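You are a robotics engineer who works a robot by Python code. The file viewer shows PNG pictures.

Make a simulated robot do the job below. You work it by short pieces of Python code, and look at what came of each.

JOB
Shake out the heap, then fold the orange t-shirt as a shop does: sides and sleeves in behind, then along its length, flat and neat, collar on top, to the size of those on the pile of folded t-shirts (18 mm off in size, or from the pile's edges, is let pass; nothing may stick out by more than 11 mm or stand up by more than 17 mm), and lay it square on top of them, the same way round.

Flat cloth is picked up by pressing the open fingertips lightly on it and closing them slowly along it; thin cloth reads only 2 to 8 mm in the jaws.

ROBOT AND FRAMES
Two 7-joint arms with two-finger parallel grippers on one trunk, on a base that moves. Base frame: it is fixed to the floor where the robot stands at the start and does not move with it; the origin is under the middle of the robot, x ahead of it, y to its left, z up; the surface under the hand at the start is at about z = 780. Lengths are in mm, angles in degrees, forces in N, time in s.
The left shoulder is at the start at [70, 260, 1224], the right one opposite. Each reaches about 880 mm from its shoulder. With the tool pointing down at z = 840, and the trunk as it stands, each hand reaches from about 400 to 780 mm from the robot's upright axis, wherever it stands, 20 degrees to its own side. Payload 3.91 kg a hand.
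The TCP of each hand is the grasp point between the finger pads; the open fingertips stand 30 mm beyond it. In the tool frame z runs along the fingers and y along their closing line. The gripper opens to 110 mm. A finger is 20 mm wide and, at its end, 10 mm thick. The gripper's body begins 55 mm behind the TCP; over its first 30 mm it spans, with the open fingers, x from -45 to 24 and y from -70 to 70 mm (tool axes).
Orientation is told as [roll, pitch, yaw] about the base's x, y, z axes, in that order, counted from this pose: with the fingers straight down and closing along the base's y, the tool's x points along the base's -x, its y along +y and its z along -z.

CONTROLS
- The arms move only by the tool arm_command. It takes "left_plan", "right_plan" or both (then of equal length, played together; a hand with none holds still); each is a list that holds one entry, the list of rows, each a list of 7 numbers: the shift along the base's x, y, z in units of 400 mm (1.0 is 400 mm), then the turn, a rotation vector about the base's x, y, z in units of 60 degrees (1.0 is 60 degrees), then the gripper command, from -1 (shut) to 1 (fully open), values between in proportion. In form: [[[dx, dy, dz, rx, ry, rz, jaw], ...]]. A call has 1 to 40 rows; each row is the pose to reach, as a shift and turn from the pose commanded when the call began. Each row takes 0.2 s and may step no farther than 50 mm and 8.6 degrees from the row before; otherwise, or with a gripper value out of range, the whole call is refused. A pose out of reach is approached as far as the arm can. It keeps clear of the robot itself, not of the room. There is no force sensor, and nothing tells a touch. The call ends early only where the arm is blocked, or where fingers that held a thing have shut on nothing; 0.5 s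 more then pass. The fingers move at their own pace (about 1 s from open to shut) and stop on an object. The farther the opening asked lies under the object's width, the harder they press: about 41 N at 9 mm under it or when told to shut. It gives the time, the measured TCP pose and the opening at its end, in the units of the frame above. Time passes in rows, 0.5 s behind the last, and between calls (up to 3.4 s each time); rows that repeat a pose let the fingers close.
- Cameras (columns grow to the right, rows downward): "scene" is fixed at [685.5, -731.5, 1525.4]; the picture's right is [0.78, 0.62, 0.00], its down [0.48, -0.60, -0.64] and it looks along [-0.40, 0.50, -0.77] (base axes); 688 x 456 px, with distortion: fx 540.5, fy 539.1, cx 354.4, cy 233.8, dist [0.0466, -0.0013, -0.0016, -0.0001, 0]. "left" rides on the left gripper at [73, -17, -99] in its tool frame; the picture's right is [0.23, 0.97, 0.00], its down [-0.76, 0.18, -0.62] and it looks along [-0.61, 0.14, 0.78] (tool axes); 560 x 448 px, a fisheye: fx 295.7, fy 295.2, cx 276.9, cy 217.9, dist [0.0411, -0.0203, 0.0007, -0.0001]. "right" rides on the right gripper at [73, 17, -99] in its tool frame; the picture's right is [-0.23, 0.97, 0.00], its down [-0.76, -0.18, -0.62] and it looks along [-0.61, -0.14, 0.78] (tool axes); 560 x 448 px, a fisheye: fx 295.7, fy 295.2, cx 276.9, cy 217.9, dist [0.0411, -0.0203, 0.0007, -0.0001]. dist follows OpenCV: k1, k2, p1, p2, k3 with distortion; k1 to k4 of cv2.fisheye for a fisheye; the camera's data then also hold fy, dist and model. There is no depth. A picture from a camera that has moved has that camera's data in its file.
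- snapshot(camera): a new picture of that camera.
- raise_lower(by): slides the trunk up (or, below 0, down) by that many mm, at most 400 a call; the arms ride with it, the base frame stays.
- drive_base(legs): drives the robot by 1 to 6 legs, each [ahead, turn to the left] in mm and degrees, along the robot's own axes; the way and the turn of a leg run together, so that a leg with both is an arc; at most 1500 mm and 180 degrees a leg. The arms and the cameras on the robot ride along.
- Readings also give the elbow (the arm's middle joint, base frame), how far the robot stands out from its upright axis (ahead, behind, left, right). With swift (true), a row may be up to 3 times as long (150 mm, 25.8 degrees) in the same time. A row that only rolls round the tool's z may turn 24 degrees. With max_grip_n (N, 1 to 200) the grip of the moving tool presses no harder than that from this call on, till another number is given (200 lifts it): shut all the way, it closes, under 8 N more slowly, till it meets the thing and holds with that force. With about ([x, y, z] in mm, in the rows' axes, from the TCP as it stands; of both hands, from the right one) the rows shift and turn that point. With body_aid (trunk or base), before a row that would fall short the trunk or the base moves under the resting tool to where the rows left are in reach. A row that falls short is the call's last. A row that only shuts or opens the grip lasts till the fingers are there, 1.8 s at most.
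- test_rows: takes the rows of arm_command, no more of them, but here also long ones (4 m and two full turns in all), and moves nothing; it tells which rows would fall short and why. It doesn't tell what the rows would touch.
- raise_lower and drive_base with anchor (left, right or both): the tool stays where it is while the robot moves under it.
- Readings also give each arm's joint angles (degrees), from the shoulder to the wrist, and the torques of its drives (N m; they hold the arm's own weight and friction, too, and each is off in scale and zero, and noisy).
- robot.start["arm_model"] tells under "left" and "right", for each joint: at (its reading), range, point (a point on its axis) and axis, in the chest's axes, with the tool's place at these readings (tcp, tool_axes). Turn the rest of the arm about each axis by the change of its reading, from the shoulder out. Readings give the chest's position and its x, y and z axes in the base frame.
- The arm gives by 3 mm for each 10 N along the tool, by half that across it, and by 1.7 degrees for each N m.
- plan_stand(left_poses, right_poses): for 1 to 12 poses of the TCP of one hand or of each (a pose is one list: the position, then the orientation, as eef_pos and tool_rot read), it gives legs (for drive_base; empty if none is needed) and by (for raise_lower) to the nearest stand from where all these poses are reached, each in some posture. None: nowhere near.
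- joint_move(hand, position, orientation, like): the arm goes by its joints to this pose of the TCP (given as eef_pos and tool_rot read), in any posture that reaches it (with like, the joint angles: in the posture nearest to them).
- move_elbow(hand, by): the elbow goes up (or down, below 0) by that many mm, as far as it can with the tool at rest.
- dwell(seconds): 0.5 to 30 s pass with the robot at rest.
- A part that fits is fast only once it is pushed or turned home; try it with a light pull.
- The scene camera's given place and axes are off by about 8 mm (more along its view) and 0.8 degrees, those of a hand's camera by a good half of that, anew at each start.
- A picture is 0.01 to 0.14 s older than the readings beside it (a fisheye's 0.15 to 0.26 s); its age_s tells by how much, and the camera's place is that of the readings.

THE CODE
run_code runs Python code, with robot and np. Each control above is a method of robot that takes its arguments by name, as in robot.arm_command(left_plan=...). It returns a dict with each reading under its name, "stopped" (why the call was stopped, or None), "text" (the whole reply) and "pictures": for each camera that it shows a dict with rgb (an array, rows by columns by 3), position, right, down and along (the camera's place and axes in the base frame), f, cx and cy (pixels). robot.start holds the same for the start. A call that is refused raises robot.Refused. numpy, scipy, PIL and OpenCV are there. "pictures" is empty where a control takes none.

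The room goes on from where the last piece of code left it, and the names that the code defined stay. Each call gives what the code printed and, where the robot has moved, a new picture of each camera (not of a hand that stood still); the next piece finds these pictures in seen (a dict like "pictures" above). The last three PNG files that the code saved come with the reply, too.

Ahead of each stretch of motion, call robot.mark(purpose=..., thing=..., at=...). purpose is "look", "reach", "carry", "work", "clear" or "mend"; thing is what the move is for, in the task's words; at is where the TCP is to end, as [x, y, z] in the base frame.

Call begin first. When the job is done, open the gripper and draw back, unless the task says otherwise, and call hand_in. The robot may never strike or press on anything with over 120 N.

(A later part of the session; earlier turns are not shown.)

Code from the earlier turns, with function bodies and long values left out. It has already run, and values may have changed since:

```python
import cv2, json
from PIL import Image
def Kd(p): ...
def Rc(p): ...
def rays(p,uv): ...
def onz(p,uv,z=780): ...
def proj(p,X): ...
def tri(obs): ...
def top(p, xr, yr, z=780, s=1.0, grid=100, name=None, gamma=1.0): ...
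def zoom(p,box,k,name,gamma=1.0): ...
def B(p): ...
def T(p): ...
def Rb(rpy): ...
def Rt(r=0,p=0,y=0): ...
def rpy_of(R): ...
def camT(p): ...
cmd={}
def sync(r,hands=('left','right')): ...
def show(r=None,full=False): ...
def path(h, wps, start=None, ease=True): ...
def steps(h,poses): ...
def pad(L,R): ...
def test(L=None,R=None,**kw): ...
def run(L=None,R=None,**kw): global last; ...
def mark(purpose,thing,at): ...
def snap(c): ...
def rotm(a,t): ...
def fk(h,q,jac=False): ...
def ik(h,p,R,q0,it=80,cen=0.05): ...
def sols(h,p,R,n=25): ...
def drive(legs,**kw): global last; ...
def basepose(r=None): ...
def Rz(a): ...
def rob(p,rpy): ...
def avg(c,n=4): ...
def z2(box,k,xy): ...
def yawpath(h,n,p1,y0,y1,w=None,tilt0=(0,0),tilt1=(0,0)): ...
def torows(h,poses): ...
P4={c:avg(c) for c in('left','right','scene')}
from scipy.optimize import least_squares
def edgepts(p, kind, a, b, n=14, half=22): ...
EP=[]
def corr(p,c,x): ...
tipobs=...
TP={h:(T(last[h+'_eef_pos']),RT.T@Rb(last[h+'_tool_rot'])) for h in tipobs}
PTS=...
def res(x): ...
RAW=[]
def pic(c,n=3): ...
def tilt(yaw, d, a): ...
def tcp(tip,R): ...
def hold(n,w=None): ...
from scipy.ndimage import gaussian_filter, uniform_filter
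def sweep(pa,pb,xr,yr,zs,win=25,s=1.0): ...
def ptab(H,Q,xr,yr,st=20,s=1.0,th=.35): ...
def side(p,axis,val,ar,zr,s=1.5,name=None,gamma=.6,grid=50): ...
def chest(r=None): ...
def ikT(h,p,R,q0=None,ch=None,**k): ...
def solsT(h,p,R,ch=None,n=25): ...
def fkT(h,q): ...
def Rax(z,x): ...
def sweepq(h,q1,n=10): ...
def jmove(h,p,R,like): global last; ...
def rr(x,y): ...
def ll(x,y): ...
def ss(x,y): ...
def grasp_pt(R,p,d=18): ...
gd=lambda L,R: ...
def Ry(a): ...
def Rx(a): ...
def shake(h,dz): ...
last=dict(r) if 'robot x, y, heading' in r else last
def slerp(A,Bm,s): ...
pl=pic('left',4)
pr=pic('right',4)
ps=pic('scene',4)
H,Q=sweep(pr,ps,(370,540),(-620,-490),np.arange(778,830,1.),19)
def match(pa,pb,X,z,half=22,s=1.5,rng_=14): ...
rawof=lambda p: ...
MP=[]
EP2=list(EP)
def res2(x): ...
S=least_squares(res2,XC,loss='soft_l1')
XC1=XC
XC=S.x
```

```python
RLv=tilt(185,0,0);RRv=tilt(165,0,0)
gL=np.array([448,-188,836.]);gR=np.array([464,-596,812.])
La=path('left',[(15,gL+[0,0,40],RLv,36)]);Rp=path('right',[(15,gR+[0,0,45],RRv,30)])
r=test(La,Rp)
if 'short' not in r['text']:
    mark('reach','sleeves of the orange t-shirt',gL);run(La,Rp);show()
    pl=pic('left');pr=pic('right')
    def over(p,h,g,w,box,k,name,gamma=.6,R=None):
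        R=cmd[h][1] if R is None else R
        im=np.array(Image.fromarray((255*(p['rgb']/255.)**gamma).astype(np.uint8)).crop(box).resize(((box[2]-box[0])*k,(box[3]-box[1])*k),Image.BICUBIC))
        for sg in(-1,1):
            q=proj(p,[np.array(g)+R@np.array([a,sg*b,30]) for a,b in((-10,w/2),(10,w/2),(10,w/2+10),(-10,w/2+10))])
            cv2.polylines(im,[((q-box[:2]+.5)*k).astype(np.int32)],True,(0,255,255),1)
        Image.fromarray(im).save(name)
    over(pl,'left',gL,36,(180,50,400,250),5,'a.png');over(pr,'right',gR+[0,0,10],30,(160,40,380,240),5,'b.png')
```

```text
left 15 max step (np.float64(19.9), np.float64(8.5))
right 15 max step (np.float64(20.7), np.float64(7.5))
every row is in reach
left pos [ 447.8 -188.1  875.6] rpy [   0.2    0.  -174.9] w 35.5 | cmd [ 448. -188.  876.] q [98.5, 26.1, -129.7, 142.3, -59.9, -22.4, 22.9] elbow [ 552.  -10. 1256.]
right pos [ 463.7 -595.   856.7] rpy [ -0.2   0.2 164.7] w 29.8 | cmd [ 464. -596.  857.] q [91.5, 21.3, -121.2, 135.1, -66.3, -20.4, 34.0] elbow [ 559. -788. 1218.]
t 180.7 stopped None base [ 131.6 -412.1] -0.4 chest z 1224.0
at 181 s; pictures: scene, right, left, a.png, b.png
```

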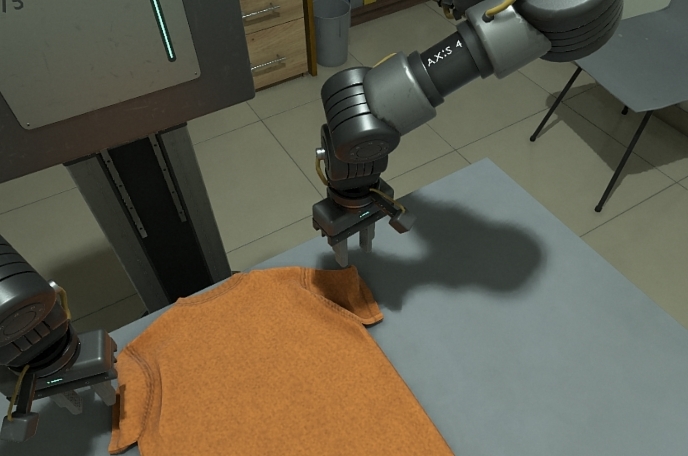

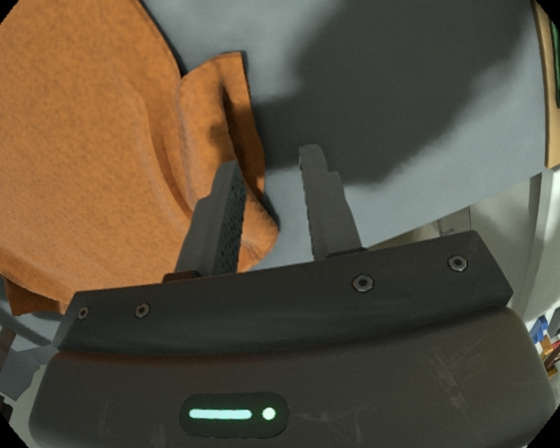

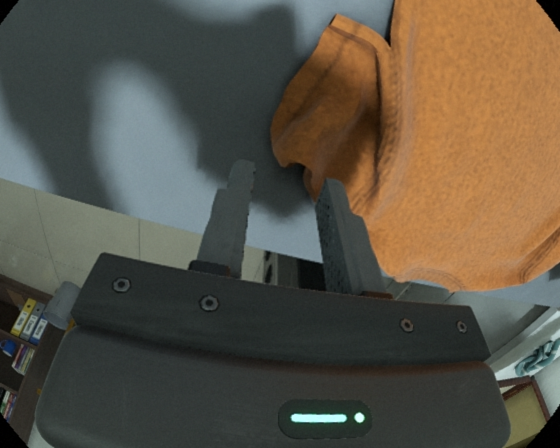

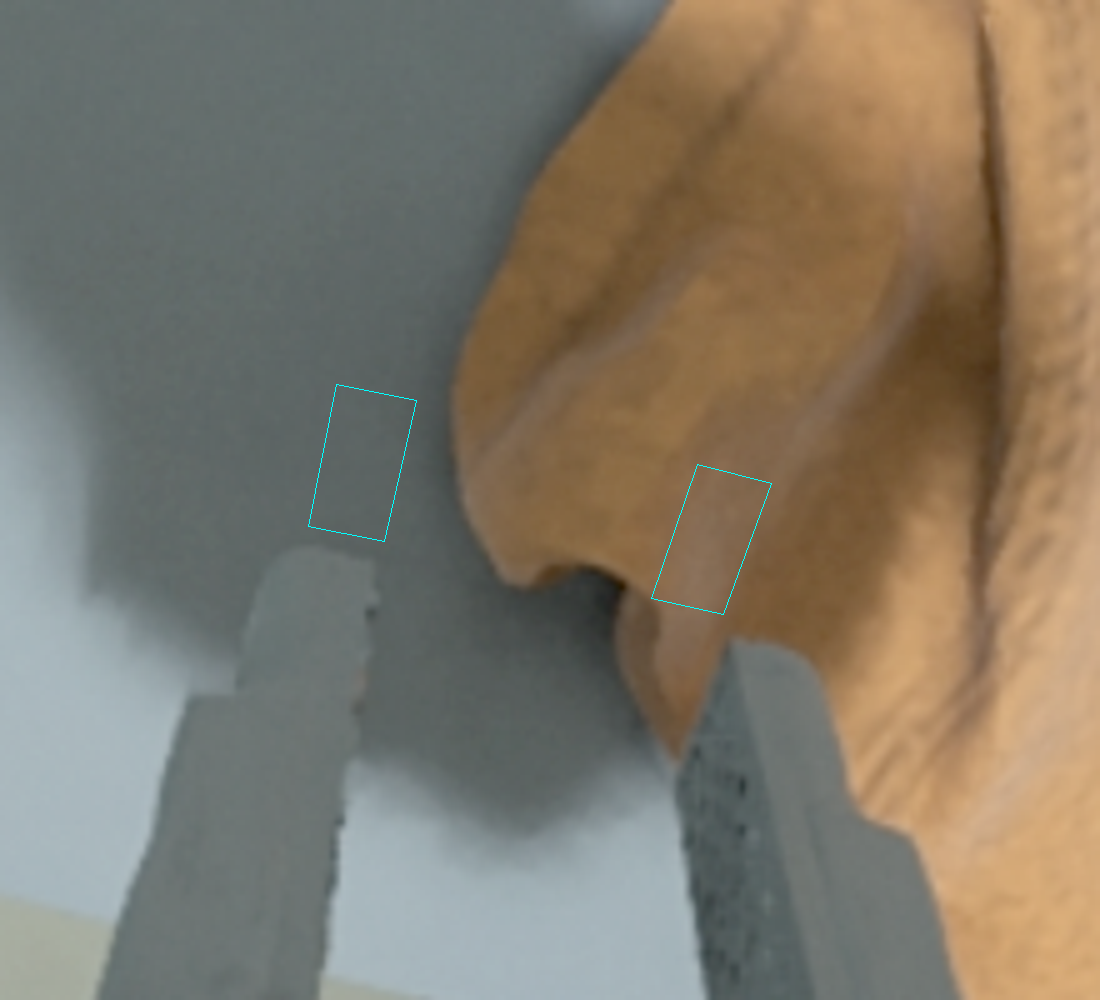

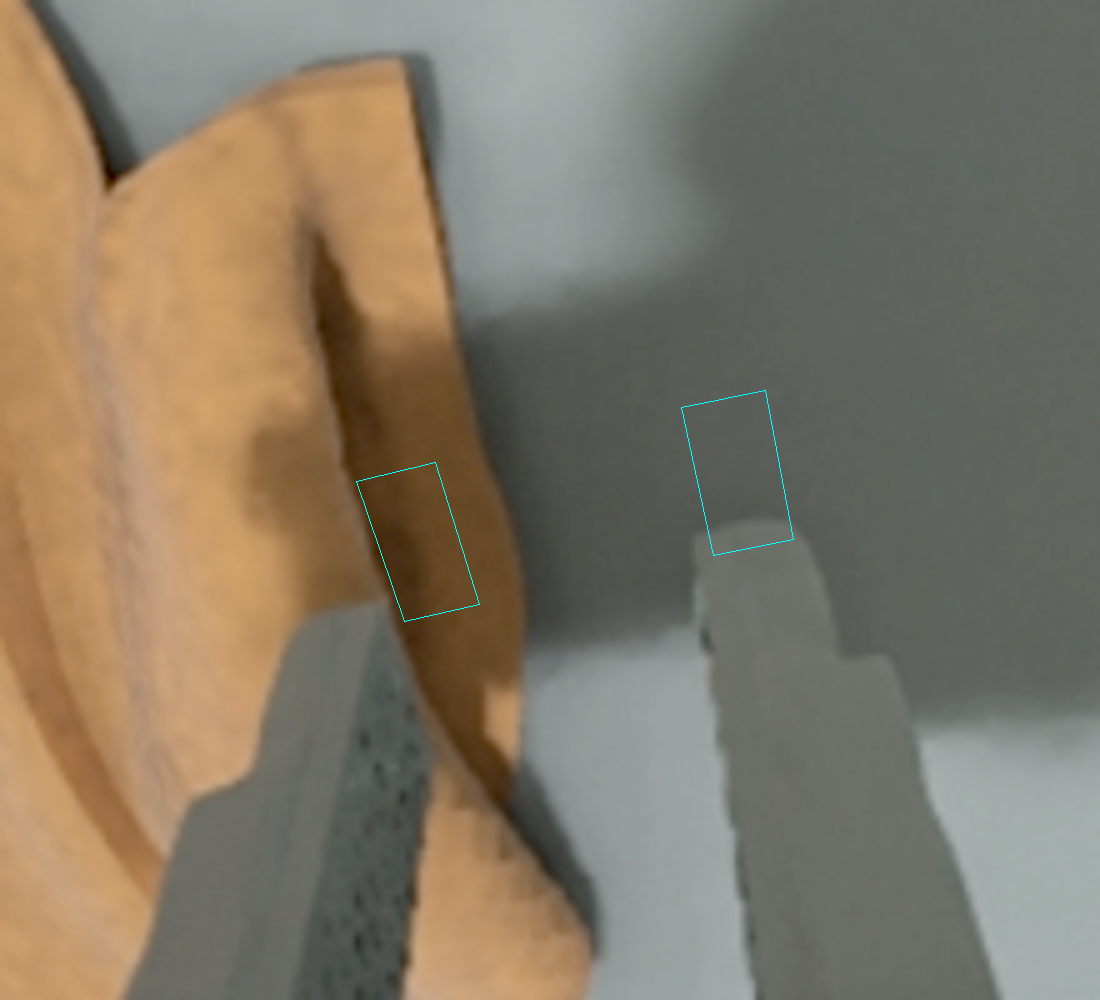

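```python
gL=np.array([453,-189,835.]);gR=np.array([464,-597.5,811.5])
La=path('left',[(4,gL,None,36),hold(5,0),hold(1)]);Rp=path('right',[(4,gR+[0,0,12],None,30),(3,gR,None,30),hold(3)])
run(La,Rp);show()
Lb=path('left',[(5,[456,-160,846],tilt(175,0,0),0),(5,[460,-136,834],tilt(160,0,0),0)]);Rb2=path('right',[(10,[477,-651,811.5],tilt(198,0,0),30)])
r=test(Lb,Rb2)
if 'short' not in r['text']:
    mark('work','smooth out the sleeves',Lb[-1][0]);run(Lb,Rb2);show()
```

```text
left pos [ 452.5 -188.7  834.5] rpy [ 1.000e-01  0.000e+00 -1.749e+02] w 2.5 | cmd [ 453. -189.  835.] q [90.3, 27.8, -127.9, 136.1, -61.4, -26.0, 17.0] elbow [5.480e+02 1.000e+00 1.207e+03]
right pos [ 464.1 -596.3  813.6] rpy [ -0.5   0.3 164.7] w 29.6 | cmd [ 464.  -597.5  811.5] q [85.1, 22.1, -122.8, 129.5, -64.4, -25.4, 27.8] elbow [ 554. -793. 1177.]
t 183.2 stopped None base [ 131.6 -412.1] -0.4 chest z 1224.1
left 10 max step (np.float64(8.1), np.float64(3.9))
right 10 max step (np.float64(8.1), np.float64(4.9))
every row is in reach
left pos [ 460.1 -136.1  833.6] rpy [  0.4   0.2 160.2] w 2.3 | cmd [ 460. -136.  834.] q [88.4, 41.1, -124.7, 135.0, -63.4, -25.3, -21.2] elbow [ 504.   75. 1200.]
right pos [ 476.8 -649.5  812.5] rpy [  -0.3    0.5 -162.1] w 30.0 | cmd [ 477.  -651.   811.5] q [86.1, 32.5, -124.4, 128.6, -61.4, -25.0, -17.6] elbow [ 528. -856. 1185.]
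t 185.7 stopped None base [ 131.6 -412.1] -0.4 chest z 1225.3
at 186 s; pictures: scene, right, left
```

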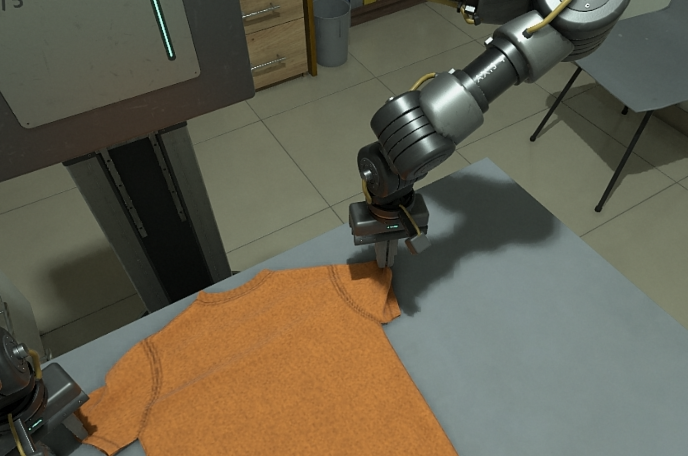

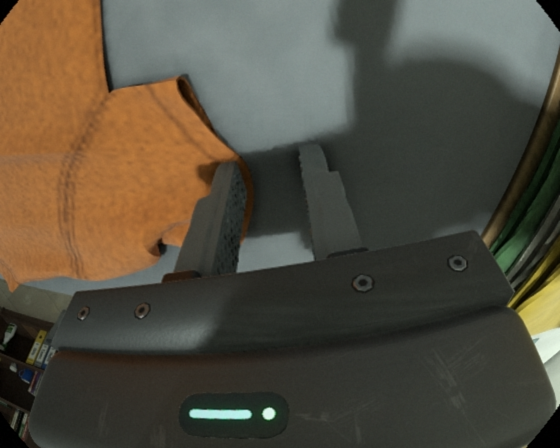

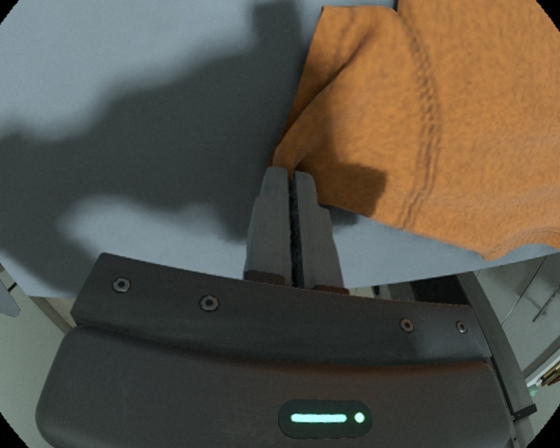

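```python
pl=pic('left');pr=pic('right');ps=pic('scene')
top(ps,(310,700),(-700,-100),z=785,s=1.7,grid=50,name='a.png',gamma=.8)
zoom(pl,(240,0,480,260),4,'b.png',.6);zoom(pr,(40,50,300,300),4,'c.png',.7)
```

```text
at 186 s; pictures: a.png, b.png, c.png
```

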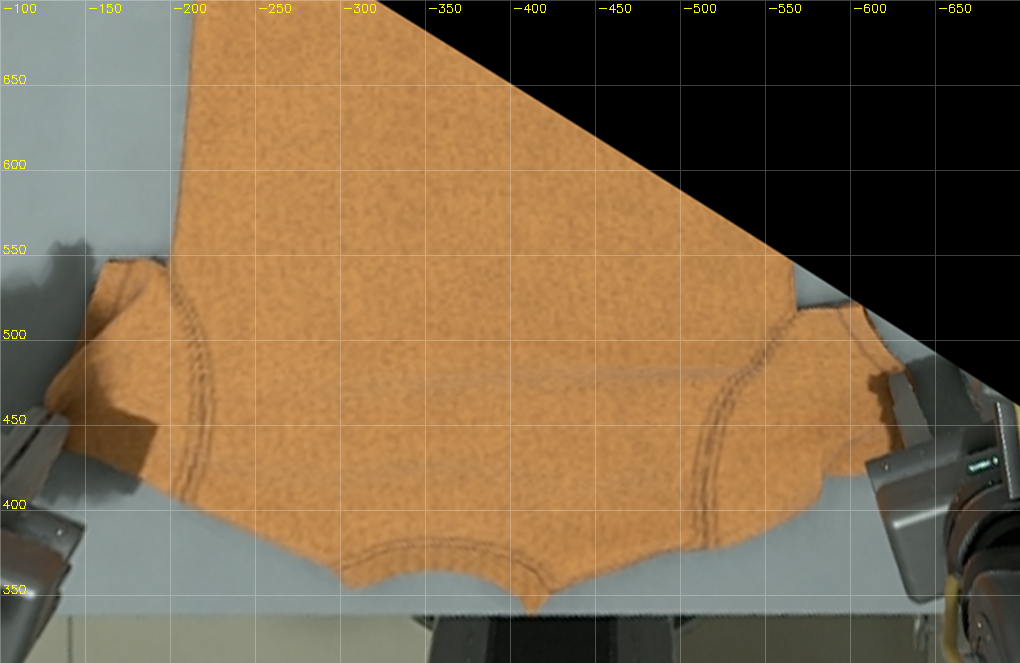

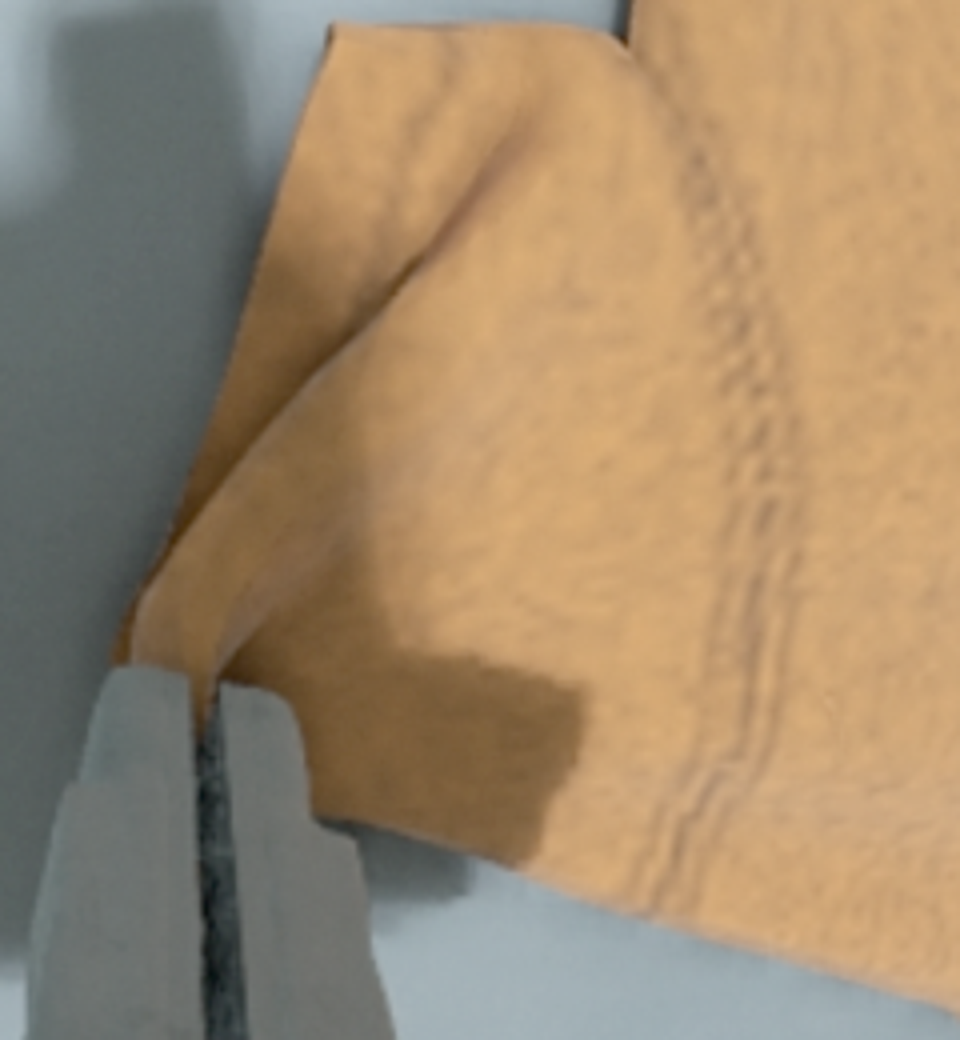

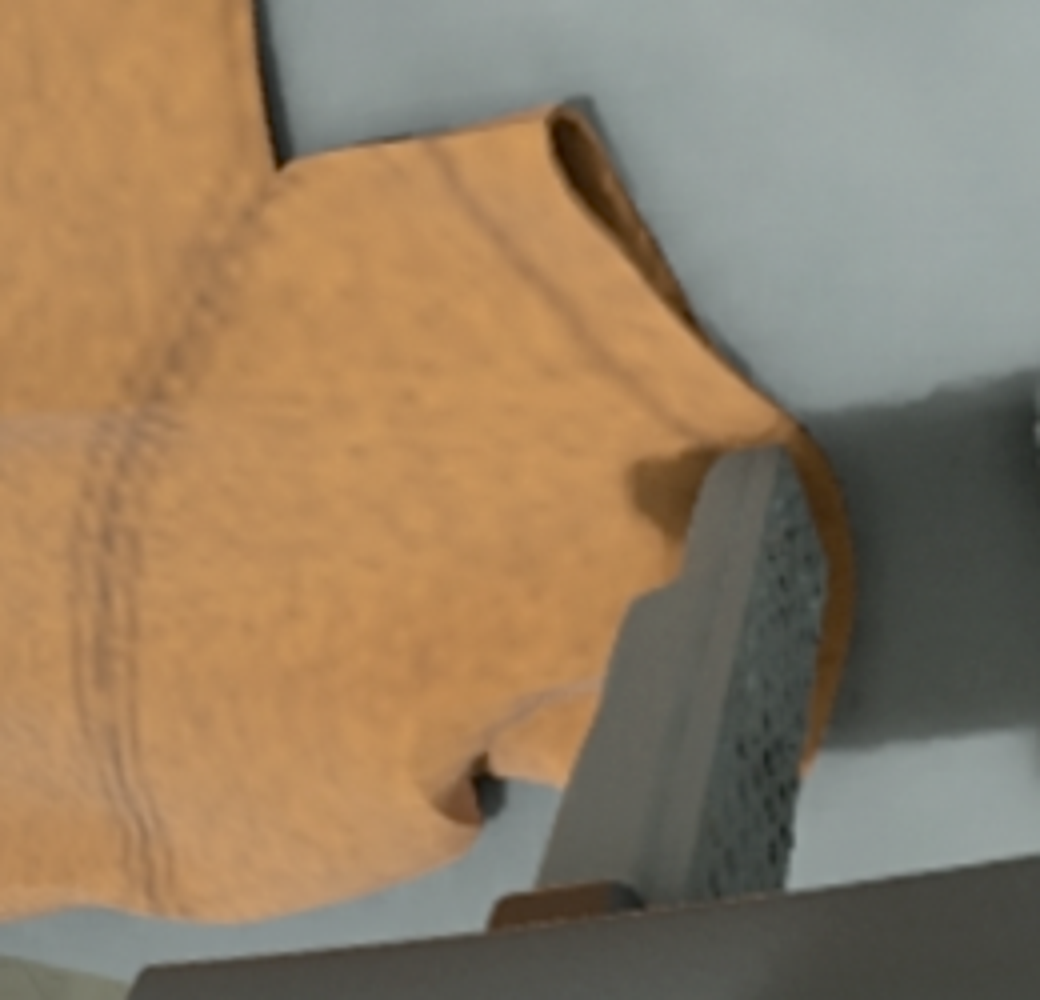

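```python
La=path('left',[(7,[452,-172,828],tilt(165,0,0),0),hold(3,22)]);Rp=path('right',[(7,[476,-669,811.5],None,30),(3,[476,-669,835],None,30)])
Lb=path('left',[(3,[452,-170,860],None,30),(9,[600,-200,1030],tilt(200,0,0),60)],start=La[-1]);Rb2=path('right',[(12,[640,-570,1030],tilt(165,0,0),60)],start=Rp[-1])
r=test(La+Lb,Rp+Rb2)
if 'short' not in r['text']:
    run(La,Rp);mark('clear','sleeves of the orange t-shirt',Lb[-1][0]);run(Lb,Rb2);show()
    pl=pic('left',4);pr=pic('right',4);ps=pic('scene',4)
    top(ps,(310,870),(-700,-100),z=784,s=1.7,grid=50,name='a.png',gamma=.8)
    top(pl,(310,870),(-700,-100),z=784,s=1.7,grid=50,name='b.png',gamma=.8)
    top(pr,(310,870),(-700,-100),z=784,s=1.7,grid=50,name='c.png',gamma=.8);
```

```text
left 22 max step (np.float64(35.4), np.float64(5.8))
right 22 max step (np.float64(33.9), np.float64(4.1))
every row is in reach
left pos [ 600.5 -199.8 1029.4] rpy [ 1.000e-01 -2.000e-01 -1.599e+02] w 60.1 | cmd [ 600. -200. 1030.] q [115.4, 30.7, -113.4, 117.7, -71.1, 14.8, 15.5] elbow [ 514.   14. 1359.]
right pos [ 640.4 -569.1 1029.3] rpy [  0.    0.2 164.8] w 60.7 | cmd [ 640. -570. 1030.] q [112.3, 20.3, -111.2, 104.5, -72.1, 16.8, 7.8] elbow [ 538. -779. 1353.]
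t 191.3 stopped None base [ 131.6 -412.1] -0.4 chest z 1224.4
at 191 s; pictures: scene, right, left, a.png, b.png, c.png
```

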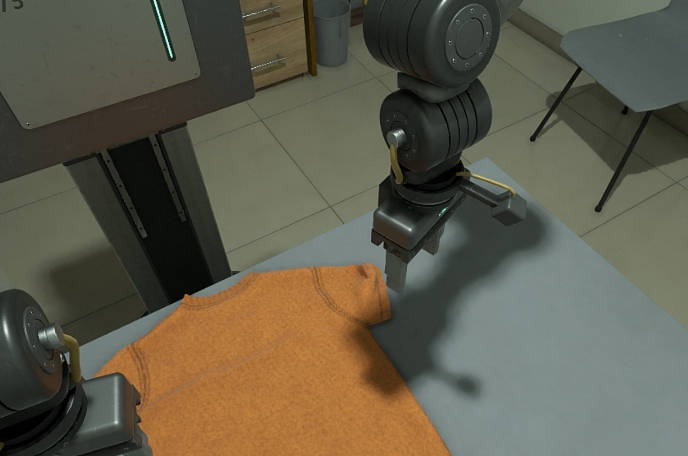

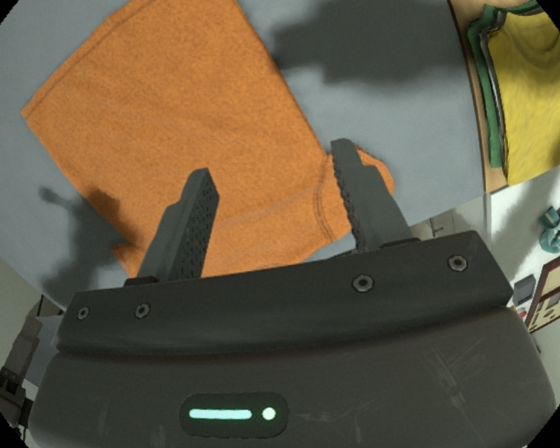

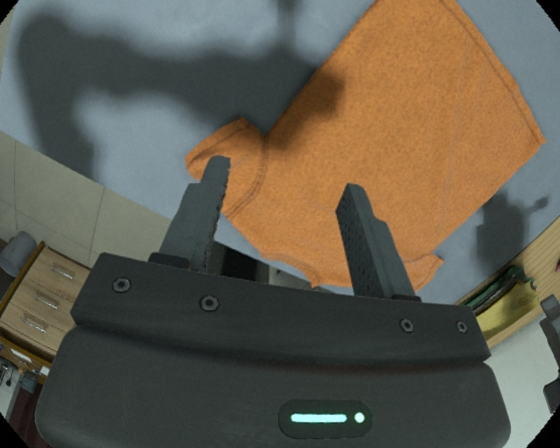

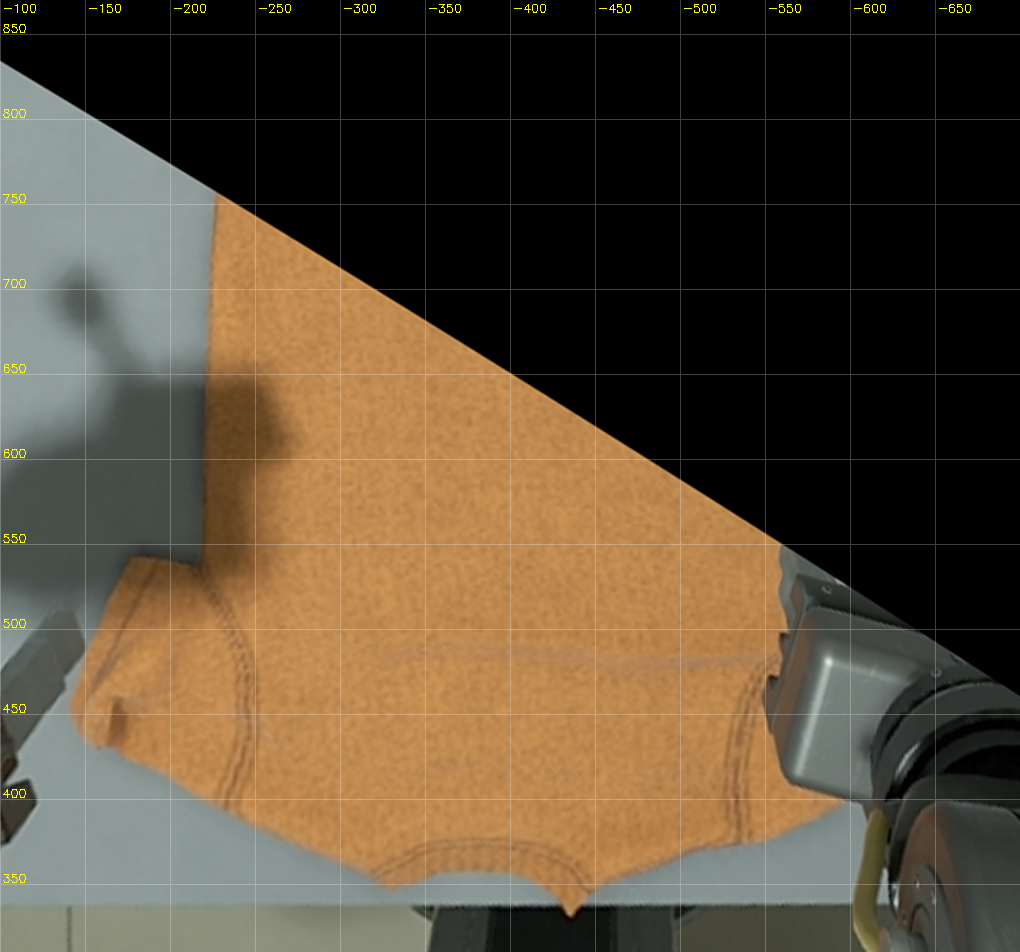

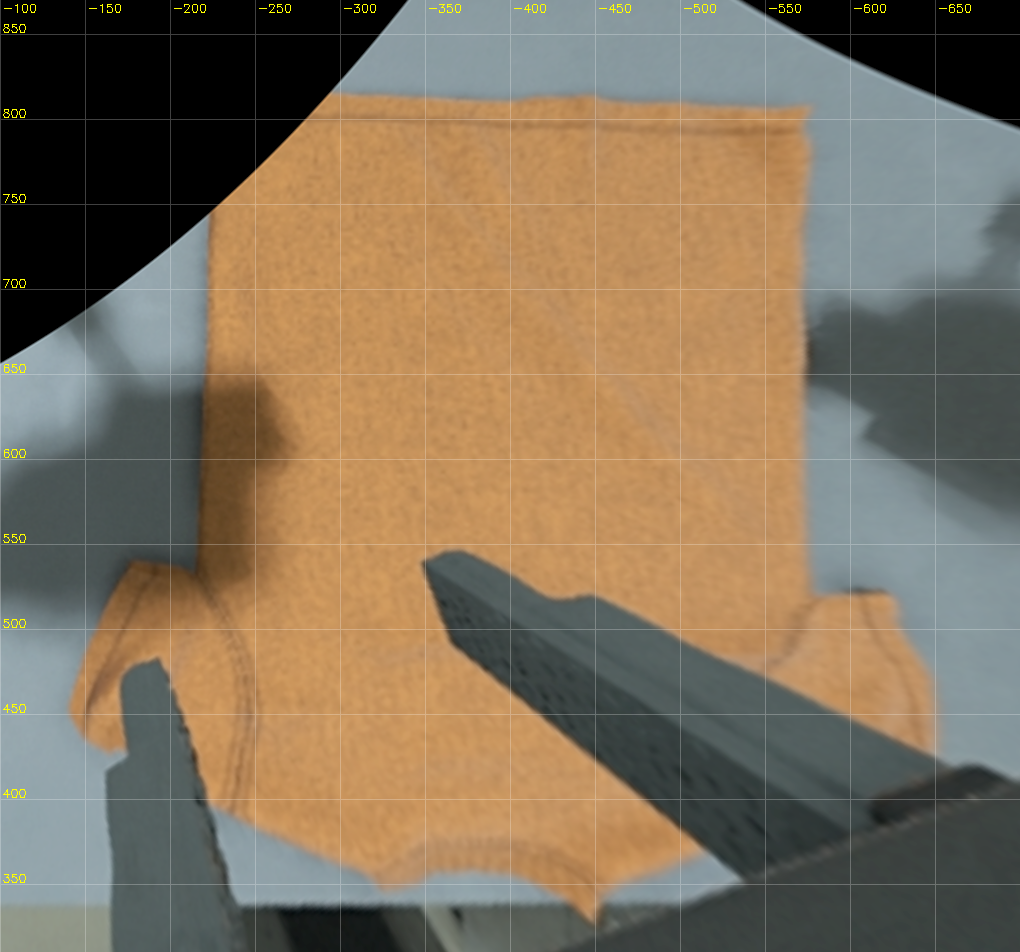

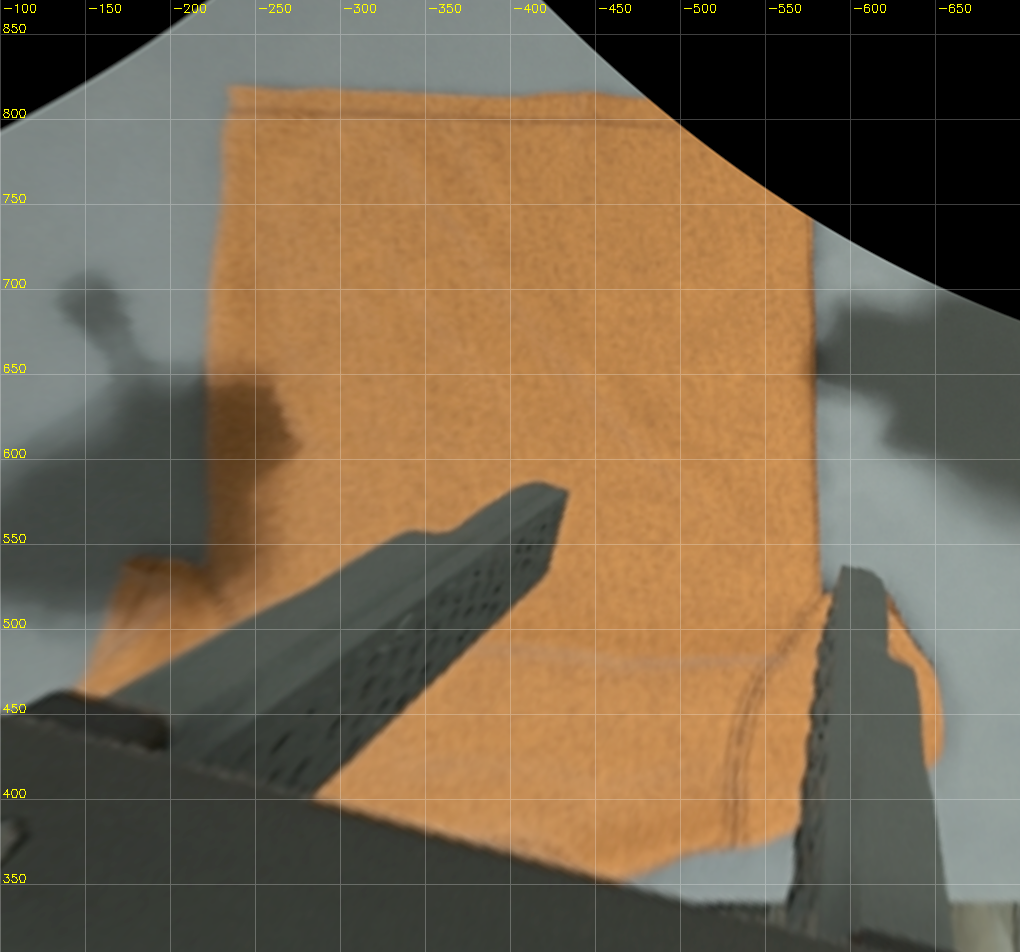

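```python
sync(last)
def foldarc(M0,M1,R0_,R1_,n,hf=.85,z0=781.5,z1=792):
    M0=np.array(M0,float);M1=np.array(M1,float);c=(M0+M1)/2;r=np.linalg.norm(M1-M0)/2;out=[]
    for i in range(1,n+1):
        s=i/n;s=s-np.sin(2*np.pi*s)/(2*np.pi)*.6;th=np.pi*s
        xy=c+(M0-c)*np.cos(th);z=z0+(z1-z0)*s+hf*r*np.sin(th);R=slerp(R0_,R1_,s)
        out.append((tcp([xy[0],xy[1],z],R),R,0))
    return out
def virt(poses,dh,dz,dx=0):
    o,hd=basepose();return [(o+Rz(-dh)@(p-o-Rz(hd)@np.array([dx,0,0]))-[0,0,dz],Rz(-dh)@R,w) for p,R,w in poses]
Rn0=tilt(178,0,0);Rf0=tilt(178,0,10);Rf1=Rx(28)@tilt(178,0,5)
near=[(tcp([458,-168,781.5],Rn0),Rn0,0)]+foldarc([458,-168],[449,-416],Rn0,Rn0,14)
far=[(tcp([793,-256,781.5],Rf0),Rf0,0)]+foldarc([793,-256],[789,-353],Rf0,Rf1,14)
print(np.round(Rf1[:,2],2))
for dh,dz,dx in((12,-60,0),(18,-60,0),(18,0,0),(24,0,0)):
    print('---',dh,dz,dx)
    a=virt(near,dh,dz,dx);b=virt(far,dh,dz,dx)
    a=path('left',[(8,a[0][0],a[0][1],30)])+a;b=path('right',[(8,b[0][0],b[0][1],30)])+b
    test(a,b)
```

```text
[ 0.09  0.47 -0.88]
--- 12 -60 0
left 23 max step (np.float64(43.8), np.float64(6.3))
right 23 max step (np.float64(52.7), np.float64(3.2))
right hand would fall short: row 8, 9 (row 8: joint 2, 3 at its end (1 is at the shoulder); short by 6.0 mm and 0.0 degrees; another posture of the arm reaches the last pose; with body_aid the robot looks for a place from which the rows are in reach)
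--- 18 -60 0
left 23 max step (np.float64(43.8), np.float64(7.4))
right 23 max step (np.float64(45.8), np.float64(3.2))
every row is in reach
--- 18 0 0
left 23 max step (np.float64(45.3), np.float64(7.4))
right 23 max step (np.float64(53.5), np.float64(3.2))
every row is in reach
--- 24 0 0
left 23 max step (np.float64(47.7), np.float64(8.5))
right 23 max step (np.float64(49.4), np.float64(3.2))
every row is in reach
at 191 s; pictures: scene
```

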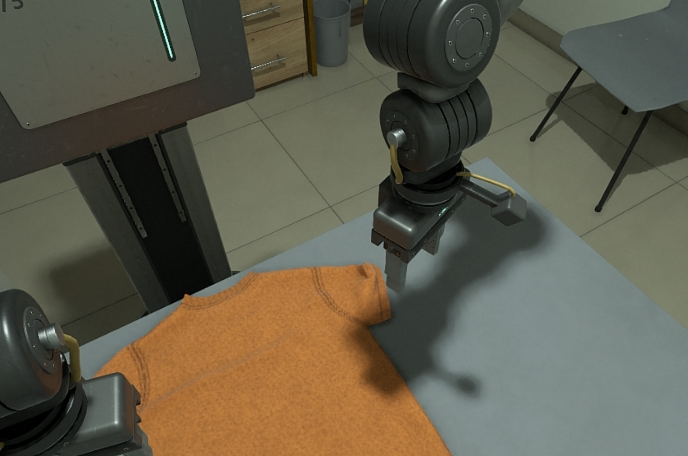

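```python
def segd(a,b,c,d):
    t=np.linspace(0,1,15);P=a+np.outer(t,b-a);Q=c+np.outer(t,d-c);return np.linalg.norm(P[:,None]-Q[None],axis=2).min()
def chain(h,q,ch):
    c,M=ch;x,R,pt=fk(h,q);pt=pt@M.T+c;x=M@x+c;R=M@R
    return [pt[1],pt[3],pt[4],pt[5],x],x+R@np.array([85,0,-105])
def clearance(L,R,dh=0,dz=0,every=3):
    c,M=chest();ch=(c+[0,0,dz],Rz(dh)@M);q={h:last[h+'_joint angles'] for h in('left','right')}
    for i in list(range(0,len(L),every))+[len(L)-1]:
        C={};inf=[]
        for h,x in(('left',L),('right',R)):
            q[h],e,mg,_=ikT(h,x[i][0],x[i][1],q[h],ch,cen=.03,it=40);C[h],cam=chain(h,q[h],ch);C[h+'c']=cam;inf.append((np.round(q[h]).astype(int).tolist(),round(e,1)))
        sg=lambda h:list(zip(C[h][:-1],C[h][1:]))+[(C[h][3],C[h+'c'])]
        D=[[segd(*a,*b) for b in sg('right')] for a in sg('left')];k=np.unravel_index(np.argmin(D),(5,5))
        print(i,'min axis gap',round(np.min(D)),[int(j) for j in k],inf)
clearance(near,far,20)
```

```text
0 min axis gap 238 [4, 3] [([86, 13, -119, 115, -64, -16, -13], np.float64(0.0)), ([81, -11, -124, 32, -60, 13, -17], np.float64(0.0))]
3 min axis gap 239 [4, 3] [([91, 13, -116, 120, -67, -12, -7], np.float64(0.0)), ([83, -4, -113, 41, -62, 4, -19], np.float64(0.0))]
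6 min axis gap 234 [4, 2] [([99, 2, -111, 123, -67, -3, 7], np.float64(0.0)), ([84, 10, -104, 61, -61, -2, -17], np.float64(0.0))]
9 min axis gap 233 [4, 2] [([97, -17, -110, 111, -67, -1, 15], np.float64(0.0)), ([80, 25, -98, 74, -55, -4, -20], np.float64(0.0))]
12 min axis gap 238 [4, 3] [([86, -23, -112, 99, -70, -6, 10], np.float64(2.7)), ([75, 30, -95, 75, -49, -2, -26], np.float64(0.0))]
14 min axis gap 240 [4, 3] [([82, -23, -112, 96, -72, -9, 7], np.float64(2.2)), ([72, 31, -92, 74, -48, -2, -28], np.float64(0.0))]
at 191 s; pictures: none, as the robot has not moved
```

```python
def ydir(R,sgn):
    y=R[:,1].copy();return y if y[1]*sgn>0 else -y
W=34.
Mn=np.array([458,-168,781.3]);Mf=np.array([795,-256,783.0])
gL=tcp(Mn+ydir(Rn0,1)*W/2,Rn0);gR=tcp(Mf+ydir(Rf0,1)*W/2,Rf0)
mark('reach','left sleeve and left hem corner of the orange t-shirt',gL)
drive([[0,18.4]]);show()
La=path('left',[(12,gL+[0,0,35],Rn0,W)]);Rp=path('right',[(12,gR+[0,0,35],Rf0,W)])
r=test(La+[(gL,Rn0,W)],Rp+[(gR,Rf0,W)])
if 'short' not in r['text']:
    run(La,Rp);show();pl=pic('left');pr=pic('right')
    over(pl,'left',gL,W,(180,40,400,240),5,'a.png');over(pr,'right',gR,W,(160,30,380,230),5,'b.png')
```

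```text
left pos [ 508.6  -60.5 1029.8] rpy [   0.3    0.  -141.4] w 60.1 | cmd [ 508.6  -60.5 1029.8] q [115.4, 30.8, -113.3, 118.0, -71.1, 14.5, 15.6] elbow [ 359.  115. 1359.]
right pos [ 663.6 -397.6 1030. ] rpy [   0.     0.3 -176.6] w 60.7 | cmd [ 663.6 -397.6 1030. ] q [112.4, 20.3, -111.1, 104.6, -72.1, 16.7, 7.9] elbow [ 635. -630. 1353.]
t 193.1 stopped None base [ 128.1 -417. ] 18.2 chest z 1224.4
left 13 max step (np.float64(35.0), np.float64(5.0))
right 13 max step (np.float64(35.0), np.float64(1.4))
every row is in reach
left pos [ 458.7 -151.5  846.3] rpy [  0.    0.  177.8] w 32.8 | cmd [ 458.6 -151.   846.3] q [91.9, 17.1, -120.5, 120.6, -62.8, -13.1, -10.5] elbow [ 439.   54. 1222.]
right pos [ 790.9 -239.8  847. ] rpy [ -0.2   9.7 178.1] w 33.6 | cmd [ 790.4 -239.   847.6] q [84.6, -17.7, -137.6, 26.2, -57.4, 27.7, -12.1] elbow [ 568. -400. 1170.]
t 196.6 stopped None base [ 128.1 -417. ] 18.2 chest z 1225.7
at 197 s; pictures: scene, right, left, a.png, b.png
```

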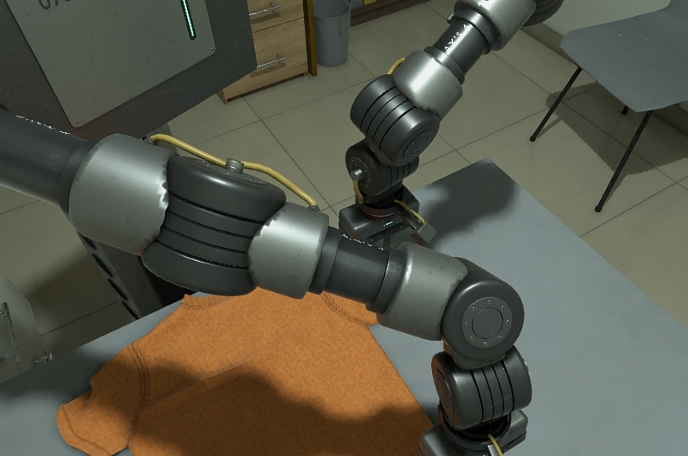

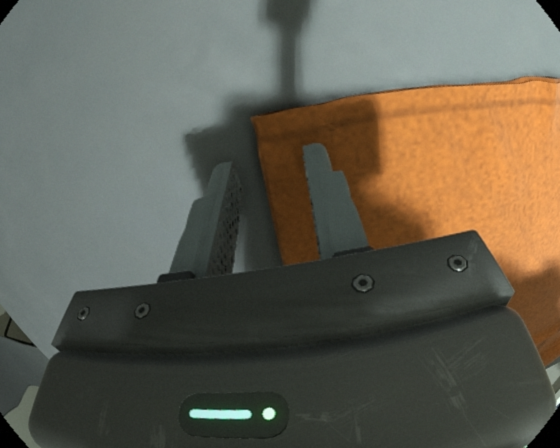

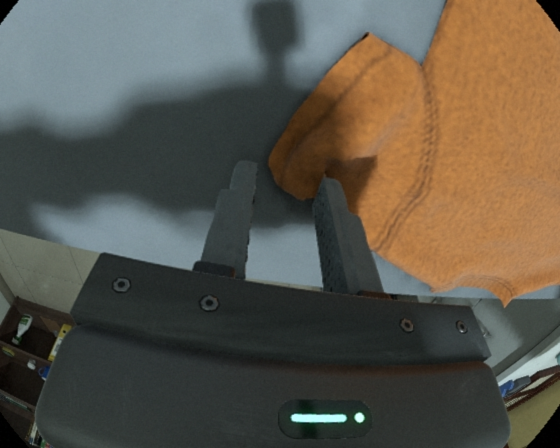

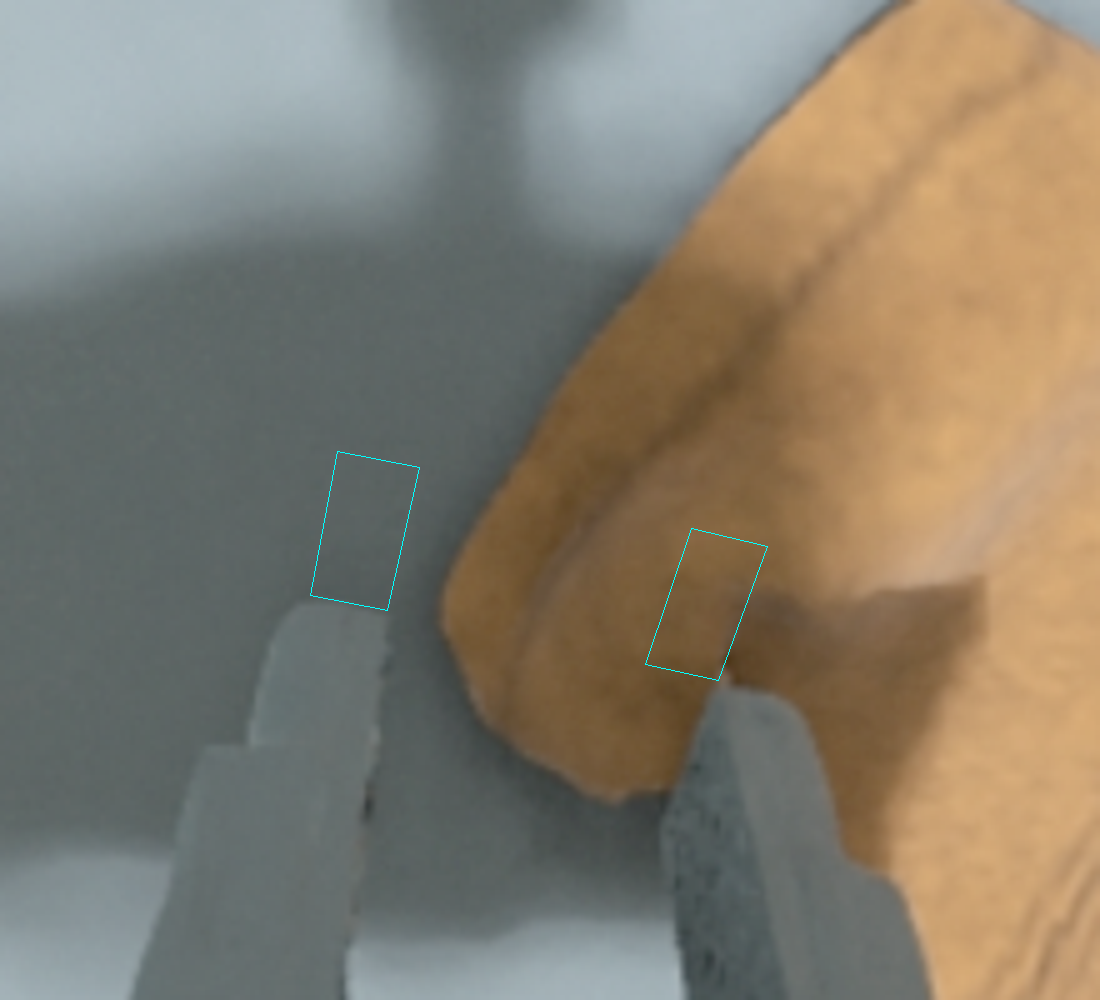

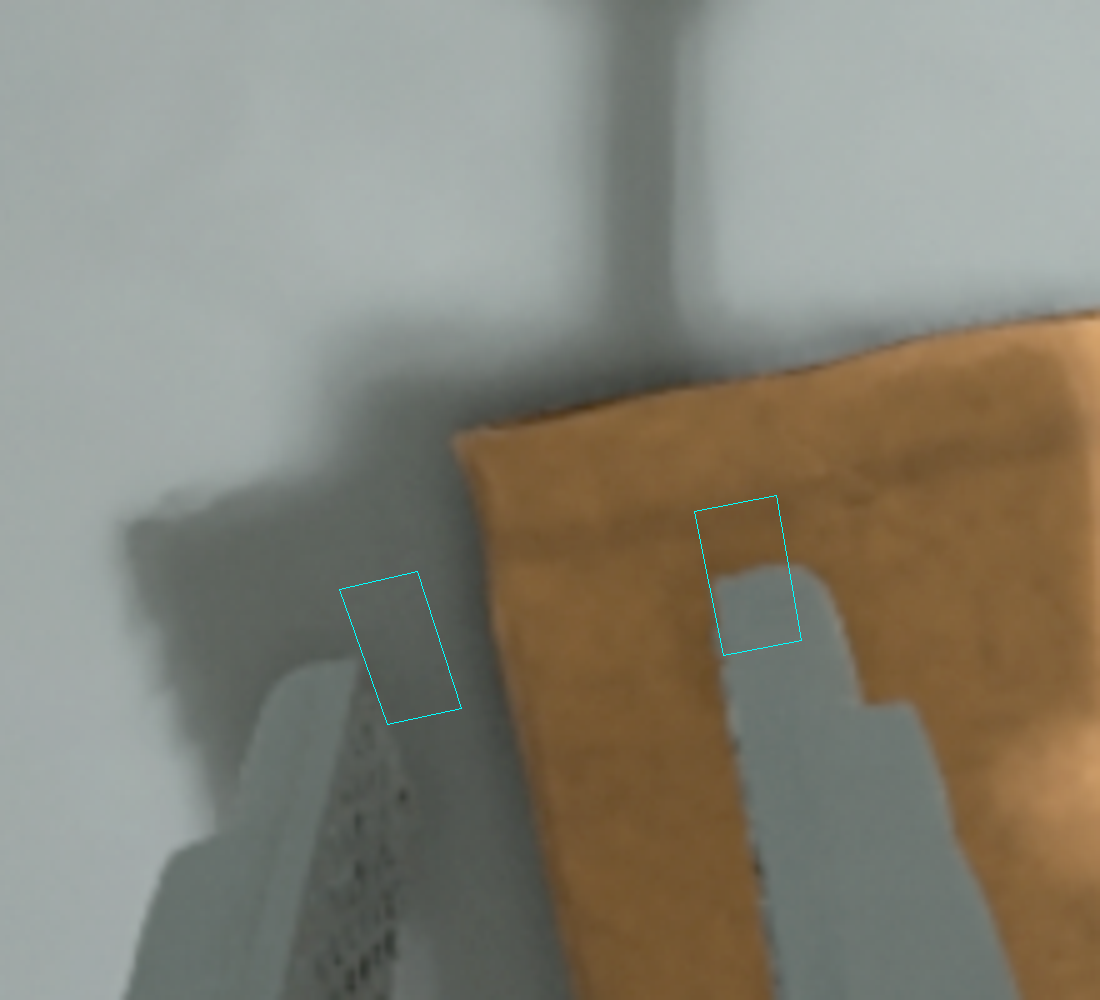

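```python
def pinch(h,M,R,sgn,W,n=6):
    # descend, then close with the inner finger (at M) standing still
    g=tcp(M+ydir(R,sgn)*W/2,R);out=path(h,[(4,g,R,W),hold(1)])
    for i in range(1,n+1):
        w=W*(1-i/n);out.append((tcp(M+ydir(R,sgn)*max(w,3)/2,R),R,w))
    return out+[out[-1]]
La=pinch('left',Mn,Rn0,1,W);Rp=pinch('right',Mf,Rf0,1,W)
run(La,Rp);show();pl=pic('left');pr=pic('right')
zoom(pl,(200,60,400,240),4,'a.png',.6);zoom(pr,(170,60,370,240),4,'b.png',.6)
```

```text
left pos [ 457.8 -166.2  814.1] rpy [1.000e-01 3.000e-01 1.779e+02] w 2.3 | cmd [ 458.1 -166.5  811.3] q [87.7, 14.6, -121.4, 117.2, -61.8, -16.3, -11.1] elbow [ 447.   40. 1192.]
right pos [ 789.4 -254.7  813.7] rpy [ -0.5  10.1 178. ] w 2.3 | cmd [ 789.8 -254.5  812.6] q [83.0, -14.4, -136.3, 31.5, -54.1, 22.4, -10.1] elbow [ 580. -417. 1157.]
t 199.3 stopped None base [ 128.1 -417. ] 18.2 chest z 1223.1
at 199 s; pictures: scene, right, left, a.png, b.png
```

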